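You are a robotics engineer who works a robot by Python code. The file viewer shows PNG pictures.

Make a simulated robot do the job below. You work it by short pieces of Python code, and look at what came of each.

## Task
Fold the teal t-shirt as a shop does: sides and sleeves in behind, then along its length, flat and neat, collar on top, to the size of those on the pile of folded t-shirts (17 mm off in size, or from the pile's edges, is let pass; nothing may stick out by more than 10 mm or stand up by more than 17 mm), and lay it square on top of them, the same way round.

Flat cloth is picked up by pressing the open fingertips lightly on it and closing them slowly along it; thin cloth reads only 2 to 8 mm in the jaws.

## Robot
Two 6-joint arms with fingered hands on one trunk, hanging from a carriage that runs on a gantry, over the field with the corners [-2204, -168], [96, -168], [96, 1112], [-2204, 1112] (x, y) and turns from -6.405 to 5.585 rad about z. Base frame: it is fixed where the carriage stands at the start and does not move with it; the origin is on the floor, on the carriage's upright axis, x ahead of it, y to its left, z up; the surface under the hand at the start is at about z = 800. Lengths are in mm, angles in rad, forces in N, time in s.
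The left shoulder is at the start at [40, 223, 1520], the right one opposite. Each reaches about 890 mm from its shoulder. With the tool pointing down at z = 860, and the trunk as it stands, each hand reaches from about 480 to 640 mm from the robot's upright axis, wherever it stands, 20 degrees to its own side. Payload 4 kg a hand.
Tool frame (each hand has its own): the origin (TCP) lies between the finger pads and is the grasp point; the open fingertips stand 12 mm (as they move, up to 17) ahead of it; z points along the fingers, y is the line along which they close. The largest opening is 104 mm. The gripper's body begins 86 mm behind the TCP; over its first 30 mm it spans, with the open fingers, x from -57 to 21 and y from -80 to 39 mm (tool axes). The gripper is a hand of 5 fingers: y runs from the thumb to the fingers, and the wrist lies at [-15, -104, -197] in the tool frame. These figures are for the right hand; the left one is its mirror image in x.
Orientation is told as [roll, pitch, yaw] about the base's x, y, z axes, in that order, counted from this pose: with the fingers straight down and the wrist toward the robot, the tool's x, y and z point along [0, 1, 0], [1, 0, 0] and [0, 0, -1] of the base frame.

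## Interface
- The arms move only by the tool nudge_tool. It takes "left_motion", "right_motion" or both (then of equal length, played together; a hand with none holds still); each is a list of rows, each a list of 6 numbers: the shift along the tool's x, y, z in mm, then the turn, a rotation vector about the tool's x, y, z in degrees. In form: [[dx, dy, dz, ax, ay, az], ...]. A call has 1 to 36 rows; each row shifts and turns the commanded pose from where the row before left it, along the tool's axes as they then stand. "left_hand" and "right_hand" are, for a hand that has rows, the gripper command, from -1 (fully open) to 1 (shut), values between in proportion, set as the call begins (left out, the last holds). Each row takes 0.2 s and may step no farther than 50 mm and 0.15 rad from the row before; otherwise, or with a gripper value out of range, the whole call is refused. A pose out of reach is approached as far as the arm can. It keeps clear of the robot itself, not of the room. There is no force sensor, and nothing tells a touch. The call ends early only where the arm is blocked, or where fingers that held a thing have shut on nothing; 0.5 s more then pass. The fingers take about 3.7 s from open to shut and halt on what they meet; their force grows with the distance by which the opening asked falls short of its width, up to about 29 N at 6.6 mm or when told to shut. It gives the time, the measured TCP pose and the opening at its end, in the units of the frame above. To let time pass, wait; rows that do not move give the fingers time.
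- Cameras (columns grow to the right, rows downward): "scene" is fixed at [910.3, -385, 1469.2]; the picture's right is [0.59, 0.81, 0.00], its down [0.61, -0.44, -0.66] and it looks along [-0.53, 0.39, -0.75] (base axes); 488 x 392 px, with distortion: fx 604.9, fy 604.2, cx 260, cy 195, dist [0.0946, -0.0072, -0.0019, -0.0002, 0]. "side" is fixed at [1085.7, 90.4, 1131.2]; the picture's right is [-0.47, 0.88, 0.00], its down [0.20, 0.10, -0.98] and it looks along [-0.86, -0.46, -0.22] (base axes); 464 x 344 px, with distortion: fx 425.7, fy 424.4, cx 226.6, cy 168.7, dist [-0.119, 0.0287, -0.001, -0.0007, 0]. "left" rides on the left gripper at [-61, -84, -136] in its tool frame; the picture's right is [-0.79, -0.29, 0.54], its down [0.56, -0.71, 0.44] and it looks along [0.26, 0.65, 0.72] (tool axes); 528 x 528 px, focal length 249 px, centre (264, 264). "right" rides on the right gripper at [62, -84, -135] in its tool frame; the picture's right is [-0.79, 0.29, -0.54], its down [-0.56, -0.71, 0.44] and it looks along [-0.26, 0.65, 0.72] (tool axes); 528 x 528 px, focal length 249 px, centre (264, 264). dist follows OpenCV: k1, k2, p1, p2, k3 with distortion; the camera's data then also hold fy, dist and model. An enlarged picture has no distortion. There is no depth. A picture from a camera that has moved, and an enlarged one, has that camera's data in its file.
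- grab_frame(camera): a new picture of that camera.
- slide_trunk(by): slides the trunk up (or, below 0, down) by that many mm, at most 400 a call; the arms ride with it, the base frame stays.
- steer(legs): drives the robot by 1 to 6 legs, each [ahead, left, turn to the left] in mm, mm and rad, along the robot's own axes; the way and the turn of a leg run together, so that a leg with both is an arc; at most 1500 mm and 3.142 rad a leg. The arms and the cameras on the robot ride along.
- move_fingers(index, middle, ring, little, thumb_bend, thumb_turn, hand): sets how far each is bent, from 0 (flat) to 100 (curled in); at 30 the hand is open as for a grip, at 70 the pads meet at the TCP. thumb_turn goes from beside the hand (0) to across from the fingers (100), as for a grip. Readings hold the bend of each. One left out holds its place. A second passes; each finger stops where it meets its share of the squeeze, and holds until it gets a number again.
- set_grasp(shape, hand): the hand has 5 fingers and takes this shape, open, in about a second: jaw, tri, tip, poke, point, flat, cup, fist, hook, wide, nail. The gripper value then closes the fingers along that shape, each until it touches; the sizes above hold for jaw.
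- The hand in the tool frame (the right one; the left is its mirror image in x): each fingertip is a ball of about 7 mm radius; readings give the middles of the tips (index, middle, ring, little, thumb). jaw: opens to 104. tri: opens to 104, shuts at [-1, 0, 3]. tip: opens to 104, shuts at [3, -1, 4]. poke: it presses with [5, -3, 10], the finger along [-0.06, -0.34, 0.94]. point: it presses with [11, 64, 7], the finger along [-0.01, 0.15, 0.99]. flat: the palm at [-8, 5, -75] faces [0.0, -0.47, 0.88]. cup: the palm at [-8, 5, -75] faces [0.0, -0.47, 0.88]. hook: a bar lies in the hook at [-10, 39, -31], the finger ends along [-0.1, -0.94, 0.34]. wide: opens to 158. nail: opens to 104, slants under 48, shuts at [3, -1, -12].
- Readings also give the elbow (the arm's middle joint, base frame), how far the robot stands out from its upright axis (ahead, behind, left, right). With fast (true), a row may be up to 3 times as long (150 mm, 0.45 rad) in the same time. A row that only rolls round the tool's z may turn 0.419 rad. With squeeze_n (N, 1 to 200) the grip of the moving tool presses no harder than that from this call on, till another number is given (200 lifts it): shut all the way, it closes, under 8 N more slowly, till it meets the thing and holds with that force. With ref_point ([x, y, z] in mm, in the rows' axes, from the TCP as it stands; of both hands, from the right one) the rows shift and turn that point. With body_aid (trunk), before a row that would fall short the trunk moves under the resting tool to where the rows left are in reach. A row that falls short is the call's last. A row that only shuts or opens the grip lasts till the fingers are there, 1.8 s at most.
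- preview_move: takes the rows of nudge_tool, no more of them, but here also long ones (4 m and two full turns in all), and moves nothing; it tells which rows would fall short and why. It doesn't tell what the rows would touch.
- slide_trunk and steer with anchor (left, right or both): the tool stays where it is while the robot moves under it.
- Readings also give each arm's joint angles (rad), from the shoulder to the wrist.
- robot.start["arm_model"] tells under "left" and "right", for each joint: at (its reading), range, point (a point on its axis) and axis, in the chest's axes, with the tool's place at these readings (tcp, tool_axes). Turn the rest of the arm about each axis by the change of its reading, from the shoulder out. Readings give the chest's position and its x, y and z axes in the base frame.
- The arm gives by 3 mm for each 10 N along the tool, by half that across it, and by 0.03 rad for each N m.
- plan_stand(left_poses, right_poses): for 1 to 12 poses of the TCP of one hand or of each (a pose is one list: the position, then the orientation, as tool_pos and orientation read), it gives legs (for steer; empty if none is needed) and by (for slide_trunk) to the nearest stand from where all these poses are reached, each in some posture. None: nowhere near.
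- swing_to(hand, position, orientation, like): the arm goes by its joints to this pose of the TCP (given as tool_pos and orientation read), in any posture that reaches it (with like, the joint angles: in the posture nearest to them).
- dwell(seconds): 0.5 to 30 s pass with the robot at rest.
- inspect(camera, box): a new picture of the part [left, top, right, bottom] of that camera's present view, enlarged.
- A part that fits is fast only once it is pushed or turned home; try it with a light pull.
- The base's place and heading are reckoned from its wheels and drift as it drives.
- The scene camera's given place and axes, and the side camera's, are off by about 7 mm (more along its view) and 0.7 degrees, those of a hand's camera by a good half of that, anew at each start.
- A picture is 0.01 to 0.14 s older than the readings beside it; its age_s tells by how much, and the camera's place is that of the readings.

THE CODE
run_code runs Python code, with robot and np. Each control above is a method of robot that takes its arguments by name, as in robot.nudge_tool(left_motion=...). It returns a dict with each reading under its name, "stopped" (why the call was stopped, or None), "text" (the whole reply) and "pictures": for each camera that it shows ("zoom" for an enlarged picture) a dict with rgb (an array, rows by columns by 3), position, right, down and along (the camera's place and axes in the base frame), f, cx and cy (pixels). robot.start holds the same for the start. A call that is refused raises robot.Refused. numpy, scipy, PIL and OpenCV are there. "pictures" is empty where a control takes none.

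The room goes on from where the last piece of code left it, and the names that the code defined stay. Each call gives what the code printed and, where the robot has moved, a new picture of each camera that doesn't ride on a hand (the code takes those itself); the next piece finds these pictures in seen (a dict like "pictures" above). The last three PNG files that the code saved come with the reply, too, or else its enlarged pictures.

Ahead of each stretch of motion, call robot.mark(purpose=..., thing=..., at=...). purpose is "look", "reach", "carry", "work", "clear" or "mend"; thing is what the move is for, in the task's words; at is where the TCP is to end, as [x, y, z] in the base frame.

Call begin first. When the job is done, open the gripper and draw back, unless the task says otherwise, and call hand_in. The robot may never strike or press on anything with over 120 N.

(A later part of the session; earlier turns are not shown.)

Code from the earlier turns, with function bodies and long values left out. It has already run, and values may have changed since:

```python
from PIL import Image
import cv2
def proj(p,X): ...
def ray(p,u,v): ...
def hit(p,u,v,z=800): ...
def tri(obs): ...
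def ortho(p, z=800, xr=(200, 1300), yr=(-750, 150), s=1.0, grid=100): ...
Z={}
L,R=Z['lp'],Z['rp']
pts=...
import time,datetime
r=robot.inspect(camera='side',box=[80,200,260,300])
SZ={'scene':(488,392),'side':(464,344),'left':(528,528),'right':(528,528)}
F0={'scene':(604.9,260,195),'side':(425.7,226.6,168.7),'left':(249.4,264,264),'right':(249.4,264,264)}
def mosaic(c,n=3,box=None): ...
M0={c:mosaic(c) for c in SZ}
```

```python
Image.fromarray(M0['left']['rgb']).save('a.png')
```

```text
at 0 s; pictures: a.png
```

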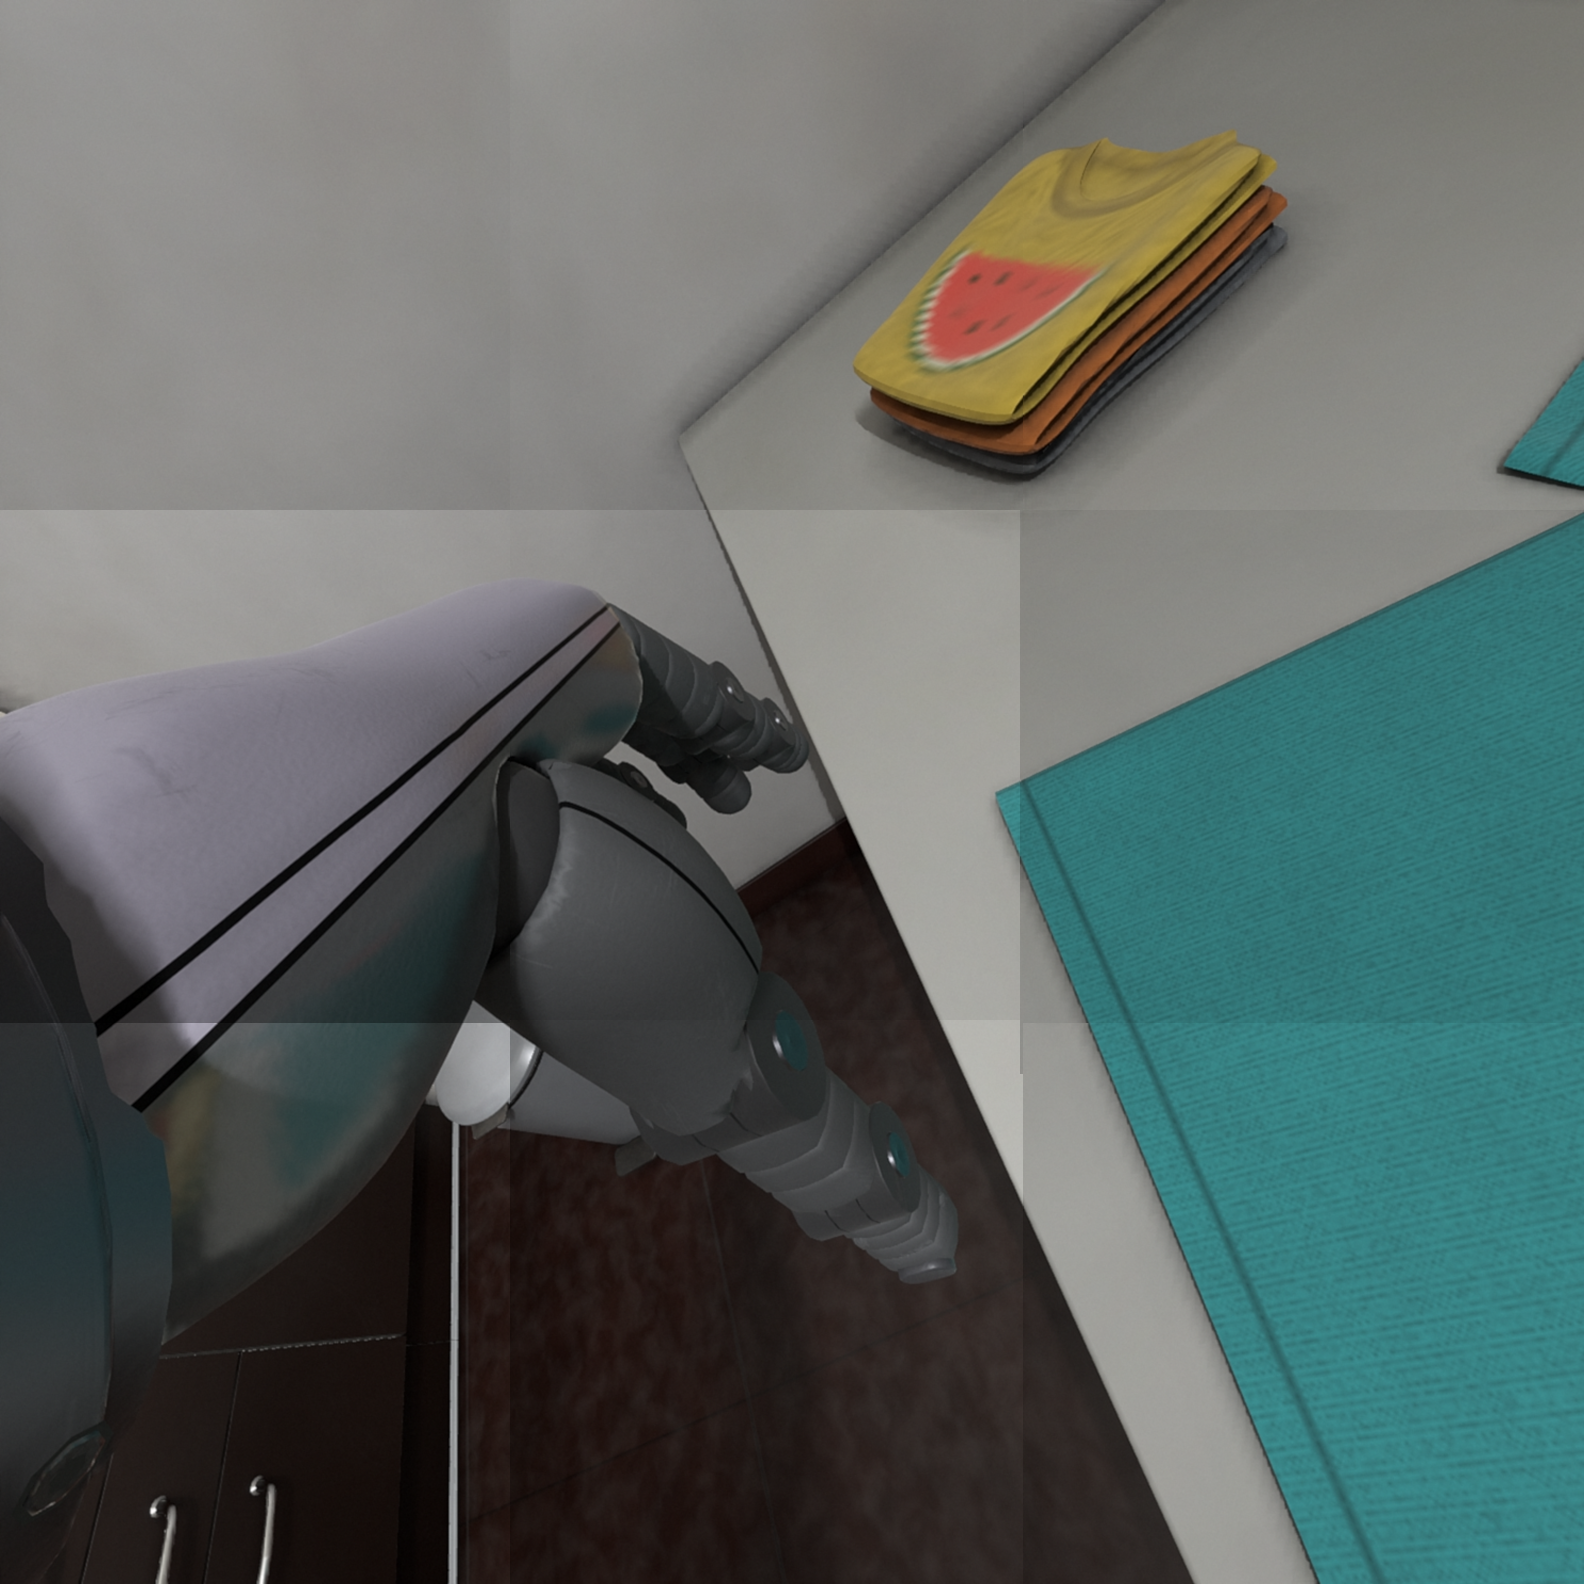

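```python
from scipy.spatial.transform import Rotation as Rot
from scipy.optimize import least_squares
R0=np.array([[0,1,0],[1,0,0],[0,0,-1.]]).T
def Rof(o): return Rot.from_euler('xyz',o).as_matrix()@R0
def oof(Rm): return Rot.from_matrix(Rm@R0.T).as_euler('xyz')
CAL={c:np.zeros(6) for c in SZ}
def fix(p,cal=None,c=None):
    c=c or p['cam']; v=(cal or CAL)[c]
    Rm=np.stack([p['right'],p['down'],p['along']],1)
    U,_,Vt=np.linalg.svd(Rm); Rm=U@Vt
    q=dict(p); q['position']=p['position']+Rm@v[:3]
    Rn=Rm@Rot.from_rotvec(v[3:]).as_matrix()
    q['right'],q['down'],q['along']=Rn.T
    return q
OBS=[] # (picture, name, u, v)
def add(p,d): 
    for k,uv in d.items(): OBS.append((p,k,*uv))
add(M0['scene'],dict(A1=(279,1028),A2=(288,1081),A3=(306,1131),B1=(352,1028),B2=(387,1065),B3=(388,1121),mn=(214,994),apn=(302,751),sln=(311,680),hsn=(786,567),hsf=(1175,1126),hcf=(1206,1110),tnl=(667,361)))
add(M0['side'],dict(A1=(503,769),A2=(470,781),A3=(440,796),A4=(412,813),B1=(519,788),B2=(502,805),B3=(463,817),mn=(512,746),mf=(349,824),apn=(706,722),apf=(268,955),sln=(751,706),hsn=(1064,829),tnl=(1190,741),cn=(375,712),cf=(236,765),slf=(220,996)))
add(M0['right'],dict(A1=(563,891),A2=(596,864),A3=(621,834),A4=(640,802),B1=(539,840),B2=(555,803),B3=(590,787),mn=(558,958),mf=(689,794),apn=(243,1053),apf=(685,634),sln=(111,1110),hsf=(382,361),hcf=(364,342),cn=(746,1085),cf=(823,930),slf=(694,593),tfl=(645,126)))
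add(M0['left'],dict(hcf=(996,793),hsf=(1024,781),slf=(1503,465),tfl=(679,439)))
for k,kk in [('seed1','ps1'),('seed2','ps2'),('seed4','ps4'),('collar far','pcf'),('collar near','pcn')]:
    a,b=pts[k]; Z['lp']['cam']='left'; Z['rp']['cam']='right'
    OBS.append((Z['lp'],kk,*a)); OBS.append((Z['rp'],kk,*b))
S=robot.start
def tips(S,h): return np.array(S[h+'_tool_pos'])+np.array(S[h+'_fingertips'])@Rof(S[h+'_orientation']).T
TL,TR=tips(S,'left'),tips(S,'right')
KN=[(M0['scene'],TL[0],1216,660),(M0['scene'],TL[4],1014,450),(M0['scene'],TL[3],1361,527),
(M0['side'],TL[0],942,634),(M0['side'],TL[1],1003,652),(M0['side'],TL[2],1071,650),(M0['side'],TL[3],1156,598),
(M0['side'],TR[0],508,395),(M0['side'],TR[1],476,397),(M0['side'],TR[4],596,371),(M0['side'],TR[3],420,352),
(M0['right'],TR[0],805,745),(M0['right'],TR[1],866,786),(M0['right'],TR[4],664,1252),
(M0['left'],TL[0],786,750),(M0['left'],TL[1],729,790),(M0['left'],TL[4],928,1250)]
# table edge points: (picture,u,v,axis,name)
EDG=[(M0['scene'],940,625,1,'yl'),(M0['scene'],1455,1122,1,'yl'),(M0['scene'],700,392,1,'yl'),(M0['scene'],100,630,0,'xn'),(M0['scene'],490,443,0,'xn'),
(M0['side'],1030,712,0,'xn'),(M0['side'],700,652,0,'xn'),(M0['right'],0,334,1,'yl'),(M0['right'],510,168,1,'yl'),(M0['left'],1195,1583,1,'yl'),(M0['left'],1022,1196,1,'yl'),(M0['left'],848,818,1,'yl')]
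FLAT=['A1','A2','A3','A4','B1','B2','B3','mn','mf']
def BA():
    names=sorted({o[1] for o in OBS})
    X0=[]
    for n in names:
        ob=[(o[0],o[2],o[3]) for o in OBS if o[1]==n]
        X0.append(tri(ob)[0])
    cams=list(SZ)
    def unpack(x): return {c:x[6*i:6*i+6] for i,c in enumerate(cams)},dict(zt=x[24],zs=x[25],yl=x[26],xn=x[27]),{n:x[28+3*i:31+3*i] for i,n in enumerate(names)}
    def res(x):
        cal,g,X=unpack(x); r=[]; fx={}
        def F(p):
            if id(p) not in fx: fx[id(p)]=fix(p,cal)
            return fx[id(p)]
        for c in cams:
            k=1 if c in('scene','side') else .55
            r+=list(cal[c][:3]/(np.array([4,4,6])*k))+list(cal[c][3:]/(0.008*k))
        for p,n,u,v in OBS:
            sg=1.0 if n[0] in 'AB' else 2.5
            r+=list((proj(F(p),X[n])-[u,v])/sg)
        for p,Xk,u,v in KN:
            q=F(p); sg=1.5*q['f']/((Xk-q['position'])@q['along'])
            r+=list((proj(q,Xk)-[u,v])/sg)
        for p,u,v,ax,n in EDG: r.append((hit(F(p),u,v,g['zt'])[ax]-g[n])/1.5)
        for n in FLAT: r.append((X[n][2]-g['zs'])/0.7)
        for n in names:
            if n[0]=='t': r.append((X[n][2]-g['zt'])/1.)
        r.append((g['zs']-g['zt']-6)/3)
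        return np.array(r)
    x0=np.r_[np.zeros(24),800,806,20,265,np.ravel(X0)]
    s=least_squares(res,x0,x_scale='jac',loss='soft_l1')
    cov=np.linalg.inv(s.jac.T@s.jac)
    print('rms',np.sqrt(np.mean(s.fun**2)),'sd g',np.sqrt(np.diag(cov))[24:28])
    return unpack(s.x)
cal,G,XP=BA(); CAL.update(cal)
np.set_printoptions(precision=3,suppress=True,linewidth=150)
print(cal);print(G)
for k,v in XP.items(): print(k,v.round(1))
```

```text
rms 0.4541995209755677 sd g [2.00070714 1.07861882 1.33952049 3.28434353]
{'scene': array([ 3.699, -4.143,  0.579,  0.007,  0.005, -0.004]), 'side': array([ 1.999,  1.231,  3.093, -0.004, -0.002, -0.004]), 'left': array([-4.139, -0.646, -0.255,  0.   , -0.   , -0.004]), 'right': array([ 1.688, -0.027,  2.928, -0.004,  0.001, -0.   ])}
{'zt': np.float64(802.3194015814449), 'zs': np.float64(805.4745909945705), 'yl': np.float64(22.429721825954825), 'xn': np.float64(262.0634681043861)}
A1 [ 509.1 -331.6  805.5]
A2 [ 531.9 -338.8  805.4]
A3 [ 555.1 -342.4  805.4]
A4 [ 579.7 -342.3  805.5]
B1 [ 526.3 -307.9  805.6]
B2 [ 549.1 -304.   805.9]
B3 [ 570.  -314.8  805.4]
apf [ 715.8 -312.   803.2]
apn [ 387.4 -261.5  804.1]
cf [ 576.7 -479.   802.7]
cn [ 470.5 -463.7  801.8]
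hcf [753.8 -54.2 805.2]
hsf [751.2 -68.4 804.4]
hsn [429.7 -20.2 807.7]
mf [ 604.5 -365.1  805.2]
mn [ 478.8 -346.2  805.3]
pcf [1111.1 -349.8  850. ]
pcn [1014.5 -373.   850.1]
ps1 [1069.3 -228.   856.9]
ps2 [1049.1 -237.9  855.2]
ps4 [1026.1 -203.7  854.4]
slf [ 752.8 -300.6  806.8]
sln [ 355.7 -240.8  808.1]
tfl [1323.7   18.4  802.4]
tnl [261.4  22.4 802.2]
at 0 s; pictures: none, as the robot has not moved
```

```python
AM=robot.start['arm_model']
ACT=[0,1,3,4,5,6]
def rotm(a,t):
    K=np.array([[0,-a[2],a[1]],[a[2],0,-a[0]],[-a[1],a[0],0]])
    return np.eye(3)+np.sin(t)*K+(1-np.cos(t))*K@K
ARM={}
for h in ['left','right']:
    m=AM[h]; ax=np.array(m['axis'])[ACT]; ax/=np.linalg.norm(ax,axis=1)[:,None]
    U,_,Vt=np.linalg.svd(np.array(m['tool_axes']).T)
    ARM[h]=dict(q0=np.array(m['at'])[ACT],rng=np.array(m['range'])[ACT],pt=np.array(m['point'])[ACT],ax=ax,tcp=np.array(m['tcp']),R=U@Vt)
def fk(h,q):
    A=ARM[h]; Rm=np.eye(3); t=np.zeros(3); ps=[];axs=[]
    for i in range(6):
        ps.append(Rm@A['pt'][i]+t); axs.append(Rm@A['ax'][i])
        Ri=rotm(A['ax'][i],q[i]-A['q0'][i]); ti=A['pt'][i]-Ri@A['pt'][i]
        t=Rm@ti+t; Rm=Rm@Ri
    return Rm@A['tcp']+t,Rm@A['R'],np.array(ps),np.array(axs)
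for h in ARM:
    p,Rm,ps,axs=fk(h,np.zeros(6)); print(h,p,'\n',Rm,'\n',np.c_[ps,axs])
def Rz(a): return rotm([0,0,1],a)
def ik(h,p,Rm,stand,q0,it=60):
    # stand=(x,y,heading,chest z)
    Rs=Rz(stand[2]); c=np.array([stand[0],stand[1],stand[3]])
    pc=Rs.T@(np.array(p)-c); Rc=Rs.T@Rm; q=np.array(q0,float); rng=ARM[h]['rng']
    for k in range(it):
        pp,RR,ps,axs=fk(h,q)
        e=np.r_[pc-pp,200*Rot.from_matrix(Rc@RR.T).as_rotvec()]
        if np.linalg.norm(e)<0.05: break
        J=np.r_[np.cross(axs,pp-ps).T,200*axs.T]
        dq=J.T@np.linalg.solve(J@J.T+25*np.eye(6),e)
        m=np.abs(dq).max()
        if m>0.4: dq*=0.4/m
        q=np.clip(q+dq,rng[:,0],rng[:,1])
    pp,RR,ps,axs=fk(h,q)
    J=np.r_[np.cross(axs,pp-ps).T,200*axs.T]
    return dict(q=q,err=np.linalg.norm(e),ps=ps@Rs.T+c,marg=np.minimum(q-rng[:,0],rng[:,1]-q).min(),sv=np.linalg.svd(J)[1][-1])
def ikall(h,p,Rm,stand,n=25,seed=0):
    rs=np.random.RandomState(seed); out=[]
    for i in range(n):
        rng=ARM[h]['rng']; s=ik(h,p,Rm,stand,rs.uniform(rng[:,0],rng[:,1]))
        if s['err']<0.5 and not any(np.abs(s['q']-o['q']).max()<0.05 for o in out): out.append(s)
    return out
for h in ARM:
    for s in ikall(h,S[h+'_tool_pos'],Rof(S[h+'_orientation']),(0,0,0,1520)): print(h,s['q'],round(s['marg'],2),round(s['sv'],1),s['ps'][2])
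print([m for m in dir(robot) if not m.startswith('_')])
```

```text
left [   4.654  270.553 -873.302] 
 [[ 0.     0.799 -0.602]
 [ 1.     0.     0.   ]
 [ 0.    -0.602 -0.799]] 
 [[  40.     152.4      0.       0.      -1.       0.   ]
 [  40.     223.       0.       1.       0.       0.   ]
 [  70.234  223.044 -344.088   -0.      -1.      -0.   ]
 [  39.958  222.976 -443.024    0.      -0.       1.   ]
 [  39.999  285.562 -652.973   -0.      -1.      -0.   ]
 [  39.975  285.545 -707.954    0.      -0.       1.   ]]
right [   4.681 -270.495 -873.346] 
 [[-0.     0.799 -0.602]
 [ 1.     0.     0.   ]
 [ 0.    -0.602 -0.799]] 
 [[  40.    -152.3      0.       0.      -1.       0.   ]
 [  40.    -223.       0.      -1.       0.      -0.   ]
 [  70.263 -222.932 -344.069   -0.      -1.      -0.   ]
 [  39.93  -222.915 -442.944   -0.       0.      -1.   ]
 [  39.955 -285.545 -652.896    0.      -1.      -0.   ]
 [  40.006 -285.472 -707.876   -0.       0.      -1.   ]]
right [-0.231  0.361  1.977  0.262 -1.082  0.159] 0.54 86.3 [  -4.214 -344.48  1199.708]
right [-0.221  0.765  1.794 -2.516  0.877 -2.941] 0.06 71.1 [  15.214 -461.241 1271.151]
['Refused', 'start']
at 0 s; pictures: none, as the robot has not moved
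```

```python
def side_by(ims):
    W=sum(i.width for i in ims); H=max(i.height for i in ims)
    c=Image.new('RGB',(W,H)); x=0
    for i in ims: c.paste(i,(x,0)); x+=i.width
    return c
side_by([ortho(fix(M0['right']),805,(250,830),(-520,30),1.6,50),ortho(fix(M0['scene']),805,(250,830),(-520,30),1.6,50)]).save('a.png')
side_by([ortho(fix(Z['lp']),855,(880,1180),(-420,-100),2.6,50),ortho(fix(Z['rp']),855,(880,1180),(-420,-100),2.6,50)]).save('b.png')
side_by([ortho(fix(Z['lp']),805,(880,1180),(-420,-100),2.6,50),ortho(fix(Z['rp']),805,(880,1180),(-420,-100),2.6,50)]).save('c.png')
sd=fix(M0['side'])
for n,(u,v) in dict(cup1=(688,566),cup2=(720,540),cup3=(780,520),cup4=(802,497),rack=(886,498),wall=(447,607),wall2=(0,793)).items(): print(n,hit(sd,u,v,800).round())
rt=fix(M0['right']); print(hit(rt,1029,486,801),hit(rt,822,1580,801))
```

```text
cup1 [  45. -451.  800.]
cup2 [ -58. -467.  800.]
cup3 [-167. -448.  800.]
cup4 [-286. -472.  800.]
rack [-329. -383.  800.]
wall [ 258. -571.  800.]
wall2 [ 665. -575.  800.]
[1323.523 -569.857  801.   ] [ 306.707 -569.564  801.   ]
at 0 s; pictures: a.png, b.png, c.png
```

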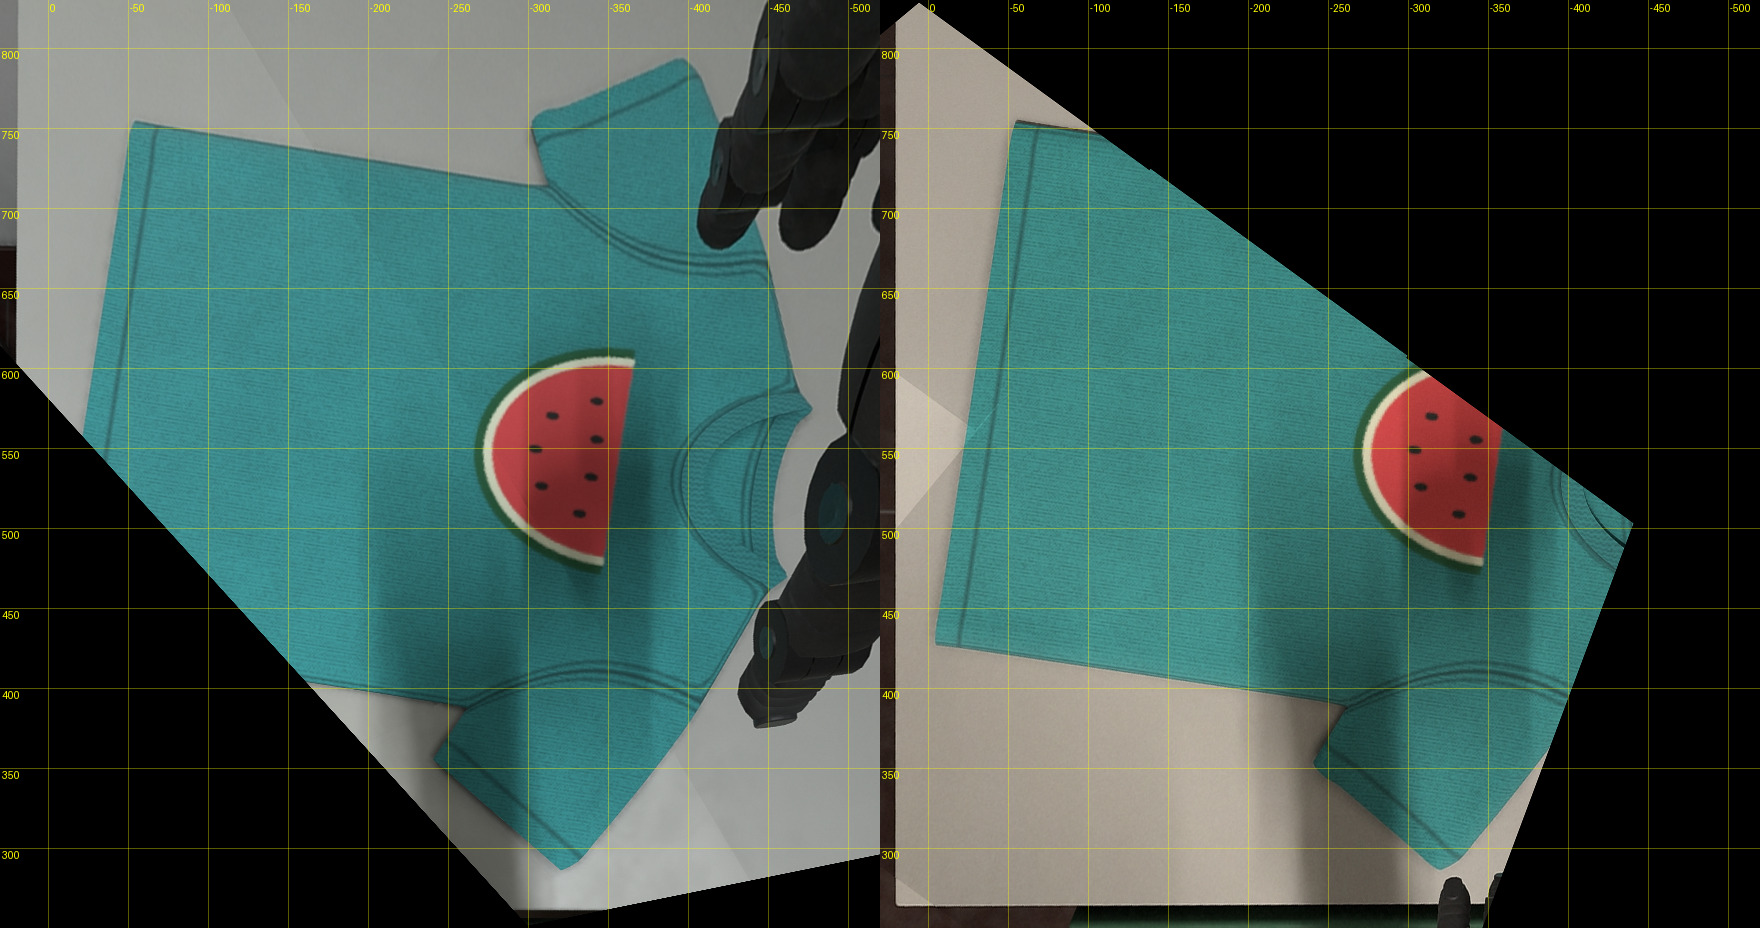

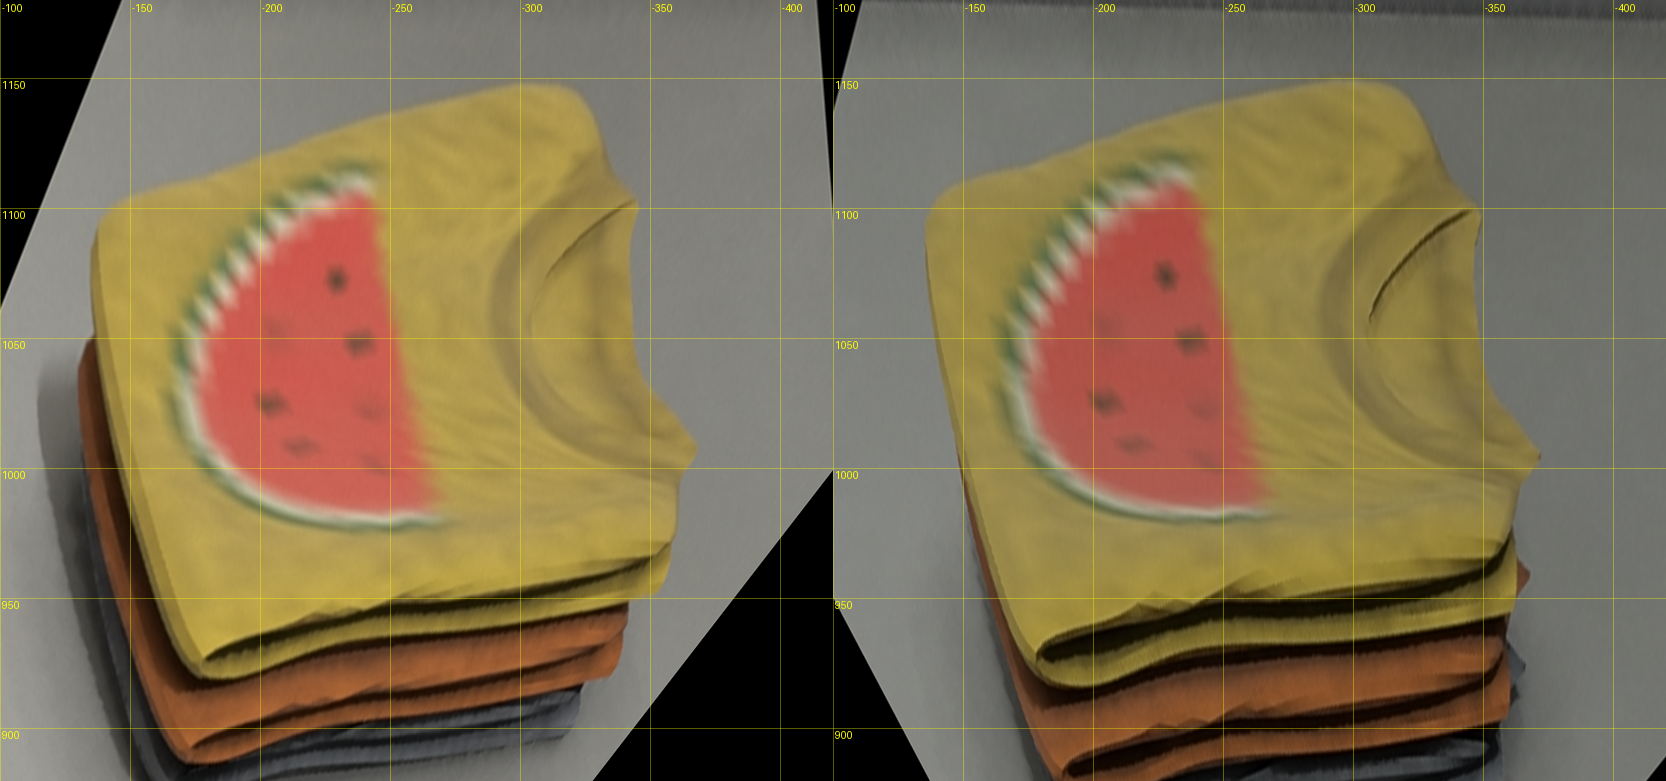

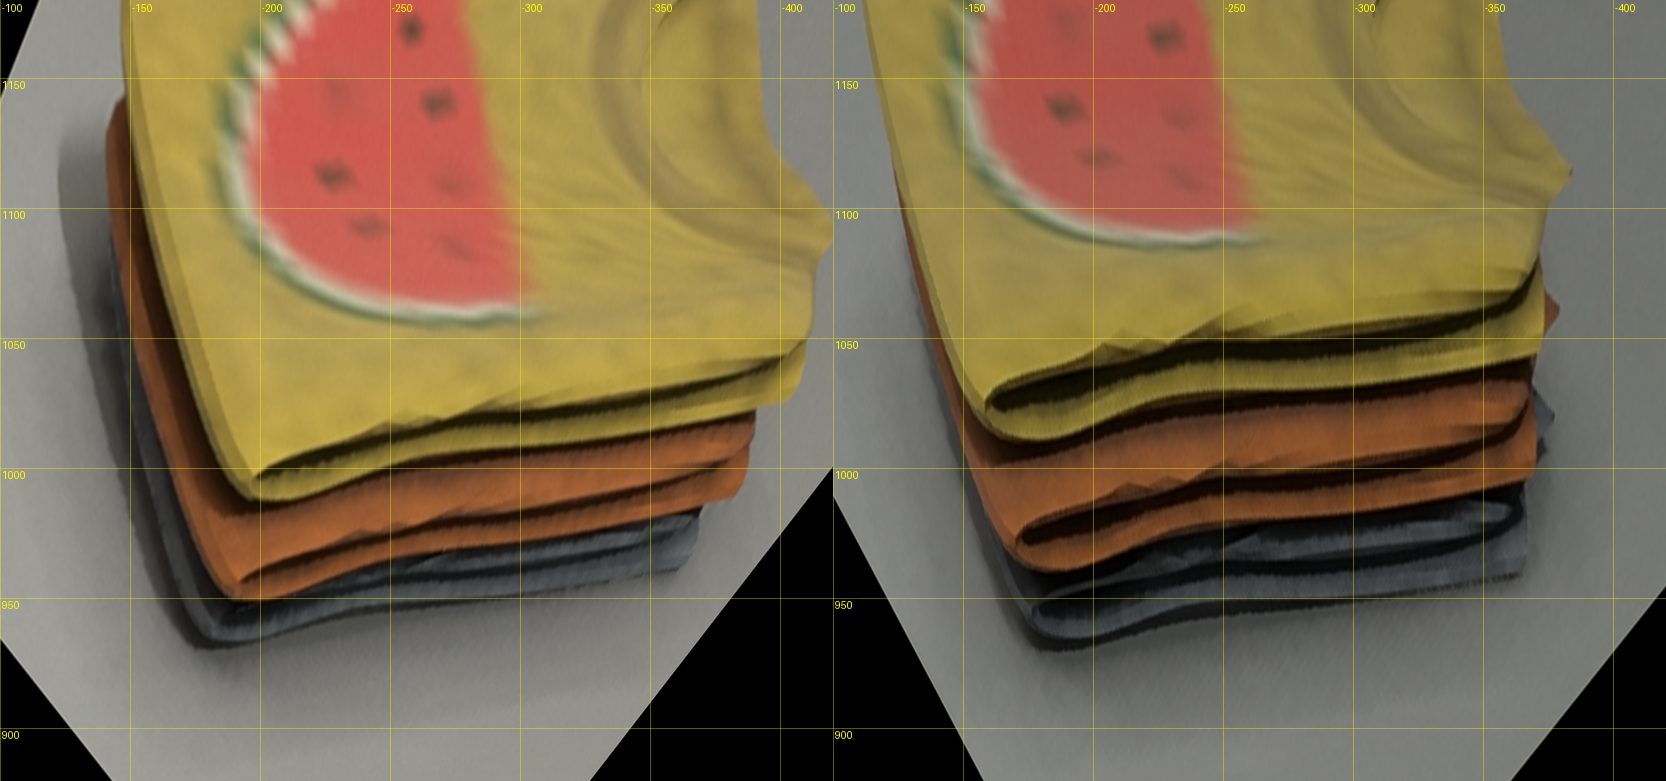

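```python
def brot(a,t):
    K=np.array([[0,-a[2],a[1]],[a[2],0,-a[0]],[-a[1],a[0],0]])
    return np.eye(3)+np.sin(t)[:,None,None]*K+(1-np.cos(t))[:,None,None]*(K@K)
def bfk(h,Q):
    A=ARM[h]; N=len(Q); Rm=np.tile(np.eye(3),(N,1,1)); t=np.zeros((N,3)); ps=np.zeros((N,6,3)); axs=np.zeros((N,6,3))
    for i in range(6):
        ps[:,i]=Rm@A['pt'][i]+t; axs[:,i]=Rm@A['ax'][i]
        Rm=Rm@brot(A['ax'][i],Q[:,i]-A['q0'][i]); t=ps[:,i]-Rm@A['pt'][i]
    return Rm@A['tcp']+t,Rm@A['R'],ps,axs
def bik(h,p,Rm,ST,Q,it=25):
    ST=np.asarray(ST,float); N=len(ST); Rs=brot([0,0,1],ST[:,2]); c=ST[:,[0,1,3]]
    pc=np.einsum('nji,nj->ni',Rs,np.asarray(p,float)-c); Rc=Rs.transpose(0,2,1)@Rm
    Q=np.array(np.broadcast_to(Q,(N,6)),float); rng=ARM[h]['rng']; act=np.arange(N); err=np.zeros(N)
    for k in range(it):
        pp,RR,ps,axs=bfk(h,Q[act])
        e=np.c_[pc[act]-pp,200*Rot.from_matrix(Rc[act]@RR.transpose(0,2,1)).as_rotvec()]
        err[act]=np.linalg.norm(e,axis=1); keep=err[act]>0.2
        if not keep.any(): break
        act=act[keep]; e=e[keep]
        Jt=np.concatenate([np.cross(axs,pp[:,None]-ps),200*axs],2)[keep]
        dq=(Jt@np.linalg.solve(Jt.transpose(0,2,1)@Jt+36*np.eye(6),e[...,None]))[...,0]
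        dq*=np.minimum(1,0.5/np.abs(dq).max(1))[:,None]
        Q[act]=np.clip(Q[act]+dq,rng[:,0],rng[:,1])
    pp,RR,ps,axs=bfk(h,Q)
    sv=np.linalg.svd(np.concatenate([np.cross(axs,pp[:,None]-ps),200*axs],2),compute_uv=False)[:,-1]
    return dict(q=Q,err=err,ps=np.einsum('nij,nkj->nki',Rs,ps)+c[:,None],marg=np.minimum(Q-rng[:,0],rng[:,1]-Q).min(1),sv=sv)
D=np.pi/180
def HR(yaw,pitch=0,lean=0):
    # yaw: direction of thumb->fingers; pitch>0: fingers point toward that direction; lean>0: fingers point to its left
    return Rz(yaw*D)@rotm([0,1,0],-pitch*D)@rotm([1,0,0],lean*D)@R0
def grid(*a): return np.array(np.meshgrid(*a,indexing='ij')).reshape(len(a),-1).T
def clear(ps):
    # margins of elbow, forearm, wrist to wall and table
    return np.minimum((ps[:,2:,1].min(1)+570)-60,(ps[:,2:,2].min(1)-800)-70)
def patheval(h,poses,ST,seed):
    Q=seed; N=len(ST); ok=np.ones(N,bool); mg=np.full(N,9.); sv=np.full(N,999.); cl=np.full(N,999.); Qs=[]
    for i,(p,Rm) in enumerate(poses):
        s=bik(h,p,Rm,ST,Q,40 if i==0 else 15); Q=s['q']; Qs.append(Q)
        ok&=s['err']<1; mg=np.minimum(mg,s['marg']); sv=np.minimum(sv,s['sv']); cl=np.minimum(cl,clear(s['ps']))
    return dict(ok=ok,marg=mg,sv=sv,cl=cl,Q=np.array(Qs),score=np.where(ok,np.minimum(np.minimum(mg/0.2,sv/30),cl/40),-1))
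NAT=np.array([0.3,0.3,1.3,0,-0.9,0.])
ST=grid([96],[-168,-100,-50,0,50,100,200],np.arange(-100,-30,10)*D,np.arange(950,1400,50))
t0=time.time()
for lean in [15,20,25,30,35,40]:
  for p0,p1 in [(0,0),(30,30),(60,45),(45,45)]:
    poses=[(np.array([1060,-350,1065])*(1-u)+np.array([1016,-155,875])*u,HR(-77,p0+(p1-p0)*u,lean)) for u in np.linspace(0,1,4)]
    e=patheval('left',poses,ST,[0.8,1.0,0.6,0,-0.9,0]); i=e['score'].argmax()
    print(lean,p0,p1,e['ok'].sum(),ST[i]/[1,1,D,1],e['score'][i].round(2),e['Q'][0,i],e['Q'][-1,i])
print(time.time()-t0)
```

```text
15 0 0 0 [  96. -168. -100.  950.] -1.0 [ 0.883  2.106  0.8    1.269 -1.302 -0.718] [ 0.935  2.074  0.035  1.222 -1.419 -1.512]
15 30 30 0 [  96. -168. -100.  950.] -1.0 [ 0.887  2.08   0.504  1.694 -1.117 -1.073] [ 1.65   2.121  0.436  1.103 -1.569 -1.419]
15 60 45 1 [  96. -168.  -60. 1050.] 0.09 [ 1.444  0.982  0.413  1.631 -1.014 -1.385] [ 0.14   1.443  0.655  2.82  -0.995 -1.696]
15 45 45 0 [  96. -168. -100.  950.] -1.0 [ 1.309  1.545  2.219  1.42  -2.007  0.417] [ 1.919  2.155  0.599  1.152 -1.598 -1.369]
20 0 0 0 [  96. -168. -100.  950.] -1.0 [ 0.224  2.196  0.117  1.889 -1.183 -1.177] [ 1.336  1.988  0.292  0.854 -1.556 -1.508]
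20 30 30 3 [  96. -168.  -60. 1200.] 0.53 [ 1.212  0.895  0.566  1.168 -1.014 -1.211] [ 0.273  1.216  0.627  2.341 -0.877 -1.739]
20 60 45 3 [  96. -168.  -60. 1150.] 0.57 [ 0.932  1.036  0.687  2.058 -0.773 -1.496] [ 0.261  1.249  0.509  2.719 -1.002 -1.917]
20 45 45 3 [  96. -168.  -60. 1150.] 0.58 [ 1.035  0.993  0.759  1.534 -0.882 -1.179] [ 0.26   1.249  0.51   2.72  -1.001 -1.917]
25 0 0 0 [  96. -168. -100.  950.] -1.0 [ 0.694  2.08   0.653  1.331 -1.225 -0.914] [ 1.797  1.889  0.642  0.423 -1.697 -1.539]
25 30 30 7 [  96. -168.  -60. 1200.] 0.97 [ 0.995  0.923  0.825  1.178 -0.918 -1.061] [ 0.052  1.275  0.778  2.579 -0.69  -1.833]
25 60 45 15 [  96. -168.  -50. 1050.] 0.86 [ 1.291  0.734  0.686  1.509 -0.764 -1.274] [ 0.41   1.212  1.023  2.274 -0.691 -1.49 ]
25 45 45 8 [  96. -100.  -60. 1200.] 0.91 [ 1.013  0.843  0.732  1.441 -0.691 -1.25 ] [ 0.301  1.11   0.615  2.679 -0.787 -2.04 ]
30 0 0 4 [  96. -168.  -70. 1300.] 0.88 [ 0.869  0.998  0.73   0.795 -1.038 -1.035] [-0.331  1.307  0.907  2.05  -0.398 -1.377]
30 30 30 15 [  96. -168.  -60. 1250.] 1.01 [ 0.789  0.923  0.931  1.208 -0.732 -1.042] [ 0.126  1.16   0.684  2.577 -0.662 -2.028]
30 60 45 24 [  96. -168.  -50. 1050.] 1.19 [ 1.168  0.729  0.871  1.409 -0.648 -1.144] [ 0.287  1.26   1.12   2.385 -0.526 -1.561]
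30 45 45 16 [  96. -168.  -50. 1100.] 1.29 [ 1.21   0.685  0.808  1.132 -0.801 -1.097] [ 0.315  1.17   1.015  2.421 -0.583 -1.711]
35 0 0 9 [  96. -168.  -60. 1250.] 0.88 [ 1.214  0.707  0.577  0.46  -1.033 -1.142] [ 0.042  1.135  1.125  1.229 -0.571 -0.956]
35 30 30 22 [  96. -168.  -50. 1200.] 1.1 [ 1.104  0.617  0.8    0.887 -0.785 -1.114] [ 0.321  1.01   1.032  1.898 -0.506 -1.562]
35 60 45 36 [  96. -168.  -50. 1150.] 0.9 [ 0.933  0.732  0.931  1.647 -0.455 -1.372] [ 0.292  1.093  0.947  2.554 -0.54  -1.972]
35 45 45 28 [  96. -168.  -50. 1200.] 1.07 [ 0.959  0.679  0.894  1.255 -0.583 -1.203] [ 0.407  0.988  0.726  2.537 -0.677 -2.127]
40 0 0 13 [  96. -168.  -60. 1250.] 1.17 [ 1.069  0.717  0.766  0.455 -1.019 -1.081] [-0.046  1.133  1.188  1.077 -0.459 -0.824]
40 30 30 26 [  96. -100.  -50. 1150.] 1.1 [ 1.301  0.465  0.614  0.638 -0.677 -1.096] [ 0.367  0.888  1.251  1.225 -0.421 -1.017]
40 60 45 44 [  96. -100.  -60. 1250.] 0.8 [ 0.826  0.663  0.457 -0.301  0.501  0.412] [0.228 0.806 0.574 0.004 0.661 0.305]
40 45 45 36 [  96. -168.  -40. 1100.] 1.02 [ 1.319  0.394  0.654  0.963 -0.607 -1.235] [ 0.562  0.819  1.134  1.769 -0.493 -1.499]
3.0026369094848633
at 0 s; pictures: none, as the robot has not moved
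```

```python
FLP=np.array([0.3,0.3,1.3,2.2,0.9,-2.2]); FLP2=FLP*[1,1,1,-1,1,-1]
def best(h,poses,ST,seeds=(NAT,FLP,FLP2)):
    es=[patheval(h,poses,ST,s) for s in seeds]
    sc=np.array([e['score'] for e in es]); k=sc.argmax(0)
    Q=np.array([e['Q'] for e in es])
    return sc.max(0),Q[k,:,np.arange(len(ST))],k
print('plan X packet pick-up')
ST=grid([-50,96],[-168,-100,0],np.arange(-60,20,10)*D,np.arange(1150,1620,50))
for psi in [81,60,45]:
    poses=[(np.array([560,-260,z]),HR(psi,0,28)) for z in (815,1030)]
    sc,Q,k=best('left',poses,ST); i=sc.argmax(); print(psi,(sc>0.3).sum(),sc[i].round(2),ST[i]/[1,1,D,1],Q[i,0],Q[i,-1])
print('plan Y hem pick-up')
ST=grid([96],np.arange(-150,500,50),np.arange(-70,20,10)*D,np.arange(1100,1500,50))
SL={};SR={}
for psi in [-99,-75,-54,-9,36,81]:
    SL[psi]=best('left',[(np.array([738,-64,z]),HR(psi)) for z in (810,900)],ST)
for psi in [-99,-54,-9,36,60,81]:
    SR[psi]=best('right',[(np.array([440,-20,z]),HR(psi)) for z in (810,900)],ST)
for a in SL:
    for b in SR:
        sc=np.minimum(SL[a][0],SR[b][0]); i=sc.argmax()
        if sc[i]>0: print(a,b,(sc>0.3).sum(),sc[i].round(2),ST[i]/[1,1,D,1],SL[a][1][i,0].round(1),SR[b][1][i,0].round(1))
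```

```text
plan X packet pick-up
81 0 -1.0 [ -50. -168.  -60. 1150.] [ 0.663  0.415  1.34  -0.083 -2.007  1.842] [ 1.156  0.379  1.093 -0.935 -2.007  1.055]
60 0 -1.0 [ -50. -168.  -60. 1150.] [ 0.562  0.347  1.385 -0.407 -2.007  1.376] [ 1.023  0.364  1.29  -1.034 -2.007  0.683]
45 0 -1.0 [ -50. -168.  -60. 1150.] [ 0.476  0.323  1.485 -0.519 -2.007  1.131] [ 0.941  0.353  1.452 -1.04  -2.007  0.47 ]
plan Y hem pick-up
-99 36 2 0.42 [  96.  250.  -40. 1250.] [ 1.  -0.   0.5  0.6 -1.2 -1.2] [ 0.2 -0.2  1.6 -2.8  1.6  1.9]
-99 60 0 0.15 [  96.  200.  -40. 1300.] [ 0.9  0.1  0.6  0.6 -1.2 -1.2] [ 0.2 -0.3  1.4 -2.8  1.7  1.5]
-99 81 0 0.0 [  96.  350.  -60. 1250.] [ 0.9  0.3  0.7  0.7 -1.2 -1. ] [ 1.1 -0.4  0.1 -2.8  1.6  0.9]
-75 36 13 0.85 [  96.  350.  -50. 1250.] [ 0.9  0.   0.6  0.3 -1.  -0.5] [ 0.4 -0.2  1.3 -2.7  1.6  1.8]
-75 60 10 0.59 [  96.  450.  -60. 1150.] [ 1.1  0.1  0.5  0.3 -1.  -0.4] [ 1.1 -0.2  0.3 -2.6  1.6  1.3]
-75 81 1 0.34 [  96.  150.  -30. 1350.] [ 0.8 -0.1  0.5  0.5 -0.9 -0.9] [ 0.2 -0.2  1.3 -2.8  1.7  1.3]
-54 36 20 0.85 [  96.  350.  -50. 1250.] [ 0.8 -0.1  0.7 -0.  -0.9 -0. ] [ 0.4 -0.2  1.3 -2.7  1.6  1.8]
-54 60 15 0.86 [  96.  250.  -40. 1350.] [ 0.8 -0.1  0.5  0.1 -0.6 -0.2] [ 0.3 -0.2  1.2 -2.7  1.5  1.4]
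-54 81 3 0.6 [  96.  100.  -20. 1350.] [ 0.7 -0.2  0.6  0.2 -0.8 -0.6] [ 0.1 -0.2  1.5 -2.7  1.6  1.4]
-9 36 17 0.85 [  96.  350.  -50. 1250.] [ 1.  -0.2  0.3 -0.7 -0.9  1.1] [ 0.4 -0.2  1.3 -2.7  1.6  1.8]
-9 60 16 0.66 [  96.  250.  -40. 1350.] [ 0.8 -0.1  0.5  2.6  0.8 -2.3] [ 0.3 -0.2  1.2 -2.7  1.5  1.4]
-9 81 5 0.44 [  96.  150.  -30. 1400.] [ 0.8 -0.1  0.4  2.6  0.6 -2.4] [ 0.2 -0.2  1.1 -2.7  1.5  1.2]
36 36 0 0.16 [  96.  300.  -50. 1200.] [ 1.1 -0.   0.5  2.5  1.6 -1.6] [ 0.4 -0.3  1.5 -2.8  1.8  1.8]
36 60 1 0.33 [  96.  150.  -30. 1300.] [ 0.9 -0.2  0.5  2.4  1.3 -1.7] [ 0.1 -0.3  1.6 -2.8  1.7  1.6]
at 0 s; pictures: none, as the robot has not moved
```

```python
HS=np.array([[62,-84,-135,24],[25,-75,-145,14],[-15,-104,-197,50],[-15,-80,-165,44],[-15,-53,-129,42],[-15,-20,-92,38],[0,15,-65,22],[-36,15,-65,22],
 [10,40,-35,12],[-50,40,-40,12],[8,20,0,9],[-30,20,-3,9],[-48,20,-14,9],[0,-20,0,9],[2,-40,-55,20]],float)
def hs(h,p,Rm):
    X=HS[:,:3]*([1,1,1] if h=='right' else [-1,1,1])
    return np.asarray(p)+X@Rm.T,HS[:,3]
def armsph(ps):
    # ps (...,6,3): shoulder, elbow, forearm, wrist
    sh,el,f0,w=ps[...,1,:],ps[...,2,:],ps[...,3,:],ps[...,4,:]
    return np.stack([sh,(sh+el)/2,el,f0,(f0+w)/2,w],-2),np.array([60,45,55,45,50,50.])
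def handgap(pl,Rl,pr,Rr):
    a,ra=hs('left',pl,Rl); b,rb=hs('right',pr,Rr)
    return (np.linalg.norm(a[:,None]-b[None],axis=2)-ra[:,None]-rb[None]).min()
def wallgap(h,p,Rm):
    a,r=hs(h,p,Rm); return (a[:,1]-r+570).min()
def search2(LP,RP,ST,top=8,seedsL=(NAT,FLP,FLP2),seedsR=(NAT,FLP,FLP2)):
    SL={k:best('left',v,ST,seedsL) for k,v in LP.items() if min(wallgap('left',*x) for x in v)>10}
    SR={k:best('right',v,ST,seedsR) for k,v in RP.items() if min(wallgap('right',*x) for x in v)>10}
    out=[]
    for a in SL:
        for b in SR:
            g=min(handgap(*x,*y) for x,y in zip(LP[a],RP[b]))
            if g<8: continue
            sc=np.minimum(SL[a][0],SR[b][0]); i=sc.argmax()
            if sc[i]>0: out.append((sc[i].round(2),a,b,int((sc>0.3).sum()),round(g),ST[i]/[1,1,D,1],SL[a][1][i,0].round(1),SR[b][1][i,0].round(1)))
    out.sort(key=lambda o:-o[0])
    for o in out[:top]: print(*o)
    return out
print('hem pick-up')
ST=grid([96],np.arange(-150,500,50),np.arange(-70,1,10)*D,np.arange(1150,1500,50))
LP={(psi,0,ln):[(np.array([730,-62,z]),HR(psi,0,ln)) for z in (810,900)] for psi in [-99,-80] for ln in [0,20]}
RP={(psi,pt,ln):[(np.array([450,-20,z]),HR(psi,pt,ln)) for z in (810,900)] for psi,pt,ln in [(81,0,0),(81,0,-20),(81,0,-35),(60,0,0),(60,0,-20),(60,20,-20),(36,0,0),(36,25,0),(-54,0,0),(-54,20,20),(-99,0,25),(-9,25,0)]}
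o=search2(LP,RP,ST,30)
```

```text
hem pick-up
1.4 (-99, 0, 20) (60, 20, -20) 58 131 [  96.  250.  -40. 1350.] [ 0.7 -0.1  0.7  0.4 -0.8 -1.3] [ 0.1 -0.1  1.1 -2.1  1.3  1. ]
1.4 (-80, 0, 20) (60, 20, -20) 55 97 [  96.  350.  -50. 1300.] [ 0.8 -0.1  0.6 -0.  -0.7 -0.6] [ 0.4 -0.1  0.9 -2.2  1.4  1. ]
1.32 (-80, 0, 0) (60, 20, -20) 33 147 [  96.  250.  -40. 1300.] [ 0.8 -0.1  0.7  0.4 -1.  -0.8] [ 0.1 -0.1  1.3 -2.2  1.4  1.2]
1.24 (-99, 0, 20) (81, 0, -35) 44 137 [  96.  200.  -30. 1300.] [ 0.7 -0.   0.6 -2.5  0.9  1.5] [-0.1 -0.1  1.7 -2.4  1.4  0.9]
1.22 (-99, 0, 20) (36, 25, 0) 57 141 [  96.  350.  -50. 1300.] [ 0.8 -0.   0.6  0.3 -0.8 -1.1] [ 0.4 -0.1  0.9 -2.1  1.3  1.4]
1.22 (-80, 0, 0) (36, 25, 0) 33 153 [  96.  250.  -40. 1300.] [ 0.8 -0.1  0.7  0.4 -1.  -0.8] [ 0.1 -0.1  1.3 -2.1  1.3  1.6]
1.22 (-80, 0, 20) (36, 25, 0) 54 103 [  96.  350.  -50. 1300.] [ 0.8 -0.1  0.6 -0.  -0.7 -0.6] [ 0.4 -0.1  0.9 -2.1  1.3  1.4]
1.21 (-80, 0, 20) (81, 0, -35) 42 110 [  96.  350.  -50. 1300.] [ 0.8 -0.1  0.6 -0.  -0.7 -0.6] [ 0.4 -0.1  1.1 -2.4  1.5  0.6]
1.19 (-99, 0, 20) (60, 0, -20) 28 119 [  96.  300.  -40. 1300.] [ 0.9 -0.1  0.6  0.3 -0.8 -1.2] [ 0.2 -0.1  1.4 -2.6  1.4  1.3]
1.12 (-99, 0, 20) (81, 0, -20) 33 125 [  96.  150.  -20. 1300.] [ 0.8 -0.1  0.5 -2.5  0.9  1.4] [-0.1 -0.1  1.7 -2.5  1.5  1.3]
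1.09 (-80, 0, 0) (81, 0, -35) 23 159 [  96.  250.  -40. 1300.] [ 0.8 -0.1  0.7  0.4 -1.  -0.8] [ 0.1 -0.2  1.5 -2.4  1.5  0.8]
1.08 (-99, 0, 20) (36, 0, 0) 27 126 [  96.  300.  -40. 1300.] [ 0.9 -0.1  0.6  0.3 -0.8 -1.2] [ 0.3 -0.1  1.4 -2.6  1.5  1.8]
1.04 (-99, 0, 20) (-9, 25, 0) 8 148 [  96.  300.  -40. 1300.] [ 0.9 -0.1  0.6  0.3 -0.8 -1.2] [-0.1 -0.2  1.6 -2.4  0.6  2.1]
1.02 (-80, 0, 0) (60, 0, -20) 12 139 [  96.  300.  -40. 1250.] [ 1.  -0.1  0.5  0.4 -1.  -0.7] [ 0.2 -0.1  1.6 -2.6  1.6  1.4]
1.0 (-80, 0, 20) (81, 0, -20) 27 98 [  96.  250.  -40. 1350.] [ 0.7 -0.2  0.7  0.  -0.7 -0.8] [ 0.2 -0.2  1.2 -2.6  1.5  0.9]
0.97 (-99, 0, 20) (60, 0, 0) 23 114 [  96.  200.  -30. 1350.] [ 0.8 -0.2  0.5  0.4 -0.8 -1.5] [ 0.2 -0.1  1.3 -2.6  1.5  1.6]
0.9 (-99, 0, 0) (36, 25, 0) 15 183 [  96.  200.  -40. 1300.] [ 0.8  0.   0.7  0.6 -1.2 -1.2] [ 0.  -0.2  1.4 -2.2  1.3  1.6]
0.9 (-80, 0, 0) (36, 0, 0) 13 142 [  96.  300.  -40. 1250.] [ 1.  -0.1  0.5  0.4 -1.  -0.7] [ 0.3 -0.1  1.5 -2.6  1.6  1.9]
0.9 (-80, 0, 20) (60, 0, 0) 19 84 [  96.  350.  -50. 1300.] [ 0.8 -0.1  0.6 -0.  -0.7 -0.6] [ 0.6 -0.2  0.8 -2.7  1.6  1.3]
0.9 (-80, 0, 20) (60, 0, -20) 26 89 [  96.  350.  -50. 1300.] [ 0.8 -0.1  0.6 -0.  -0.7 -0.6] [ 0.4 -0.2  1.2 -2.6  1.5  1.1]
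0.89 (-80, 0, 0) (81, 0, -20) 14 148 [  96.  200.  -30. 1300.] [ 0.9 -0.2  0.5  0.4 -1.  -0.9] [ 0.1 -0.1  1.6 -2.5  1.6  1.1]
0.86 (-99, 0, 0) (60, 20, -20) 15 176 [  96.  300.  -50. 1250.] [ 0.9  0.1  0.7  0.6 -1.2 -1. ] [ 0.3 -0.2  1.2 -2.3  1.5  1.2]
0.81 (-80, 0, 20) (36, 0, 0) 24 91 [  96.  300.  -40. 1300.] [ 0.8 -0.2  0.6 -0.  -0.7 -0.7] [ 0.3 -0.1  1.4 -2.6  1.5  1.8]
0.81 (-80, 0, 20) (-9, 25, 0) 10 116 [  96.  300.  -40. 1300.] [ 0.8 -0.2  0.6 -0.  -0.7 -0.7] [-0.1 -0.2  1.6 -2.4  0.6  2.1]
0.8 (-99, 0, 0) (81, 0, -35) 8 185 [  96.  250.  -40. 1250.] [ 0.9 -0.   0.6  0.6 -1.2 -1.1] [ 0.1 -0.2  1.6 -2.5  1.6  0.9]
0.66 (-99, 0, 20) (81, 0, 0) 9 116 [  96.  100.  -20. 1350.] [ 0.7 -0.   0.4 -2.4  0.8  1.2] [ 0.1 -0.2  1.4 -2.7  1.6  1.4]
0.64 (-80, 0, 0) (60, 0, 0) 7 135 [  96.  200.  -30. 1300.] [ 0.9 -0.2  0.5  0.4 -1.  -0.9] [ 0.2 -0.1  1.5 -2.6  1.6  1.6]
0.55 (-99, 0, 0) (60, 0, -20) 3 167 [  96.  350.  -50. 1200.] [ 1.1  0.1  0.5  0.6 -1.2 -1. ] [ 0.4 -0.2  1.4 -2.6  1.7  1.3]
0.55 (-80, 0, 20) (81, 0, 0) 10 86 [  96.  100.  -20. 1400.] [ 0.7 -0.2  0.5  0.3 -0.6 -1.3] [ 0.1 -0.2  1.2 -2.7  1.5  1.3]
0.53 (-99, 0, 0) (36, 0, 0) 3 170 [  96.  350.  -50. 1200.] [ 1.1  0.1  0.5  0.6 -1.2 -1. ] [ 0.5 -0.2  1.3 -2.7  1.7  1.8]
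at 0 s; pictures: none, as the robot has not moved
```

```python
def frame(c,ctr):
    u=np.array([np.cos(c*D),np.sin(c*D),0]); v=np.array([np.sin(c*D),-np.cos(c*D),0]) # v: to the far side
    O=np.array([ctr[0],ctr[1],0])-u*223
    return lambda s,t,z: O+v*s+u*t+[0,0,z]
for c in [90,100,110]:
    W=frame(c,(550,-215))
    print('--- c',c,'hem fold, start and middle')
    ST=grid([96],np.arange(-150,500,50),np.arange(-70,-10,10)*D,np.arange(1200,1520,75))
    LP={(psi,0,ln):[(W(58,t,z),HR(c+psi,0,ln)) for t,z in ((15,815),(200,900))] for psi in [-180] for ln in [-15,0,15]}
    RP={(psi,pt,ln):[(W(-58,t,z),HR(c+psi,pt,ln)) for t,z in ((15,815),(200,900))] for psi,pt,ln in [(0,0,-20),(-30,0,-20),(-45,0,0),(-60,0,0),(-180,0,0),(-180,0,25),(-160,0,20),(-135,0,0),(-135,0,20)]}
    o=search2(LP,RP,ST,6)
```

```text
--- c 90 hem fold, start and middle
0.47 (-180, 0, 0) (-30, 0, -20) 2 37 [  96.   50.  -40. 1200.] [ 1.  -0.2  0.4 -2.7  1.   2.2] [ 0.6  0.1  1.1 -2.4  1.6  1.3]
0.23 (-180, 0, 0) (-60, 0, 0) 0 26 [  96.    0.  -30. 1200.] [ 1.  -0.3  0.4 -2.8  1.   2.2] [ 0.5  0.2  1.4 -2.4  1.5  2.1]
0.18 (-180, 0, 15) (-30, 0, -20) 0 19 [  96.    0.  -40. 1350.] [ 0.7 -0.4  0.5 -0.  -0.6 -0.8] [ 0.5  0.   0.8 -2.4  1.2  1. ]
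0.07 (-180, 0, 0) (-45, 0, 0) 0 25 [  96.    0.  -30. 1200.] [ 1.  -0.3  0.4 -2.8  1.   2.2] [ 0.6  0.2  1.3 -2.3  1.7  1.9]
0.07 (-180, 0, 15) (-45, 0, 0) 0 9 [  96.  -50.  -30. 1350.] [ 0.7 -0.3  0.5 -2.8  0.6  1.9] [ 0.4  0.1  1.  -2.4  1.3  1.6]
0.07 (-180, 0, 15) (-60, 0, 0) 0 12 [  96.  100.  -50. 1200.] [ 0.9 -0.3  0.8 -0.1 -1.  -0.6] [ 1.  -0.1  0.4 -2.5  1.3  1.7]
--- c 100 hem fold, start and middle
0.04 (-180, 0, 0) (-60, 0, 0) 0 26 [  96.    0.  -30. 1200.] [ 1.  -0.3  0.4 -2.8  1.   2.3] [ 0.6  0.2  1.1 -2.4  1.6  1.9]
0.04 (-180, 0, 15) (-60, 0, 0) 0 12 [  96.   50.  -40. 1275.] [ 1.  -0.4  0.3 -0.2 -0.6 -0.4] [ 1.   0.   0.3 -2.4  1.2  1.5]
0.01 (-180, 0, -15) (-30, 0, -20) 0 50 [  96. -100.  -20. 1200.] [ 1.  -0.2  0.4 -2.6  1.2  2.2] [ 0.3  0.3  1.6 -2.2  1.6  1.6]
0.01 (-180, 0, 0) (-30, 0, -20) 0 37 [  96.   50.  -40. 1200.] [ 1.  -0.3  0.6  0.1 -1.  -0.5] [ 0.8  0.1  0.7 -2.4  1.5  1.1]
0.01 (-180, 0, 15) (-30, 0, -20) 0 19 [  96.    0.  -40. 1350.] [ 0.8 -0.3  0.4 -0.2 -0.5 -0.5] [ 0.9 -0.   0.2 -2.3  1.1  0.7]
--- c 110 hem fold, start and middle
at 0 s; pictures: none, as the robot has not moved
```

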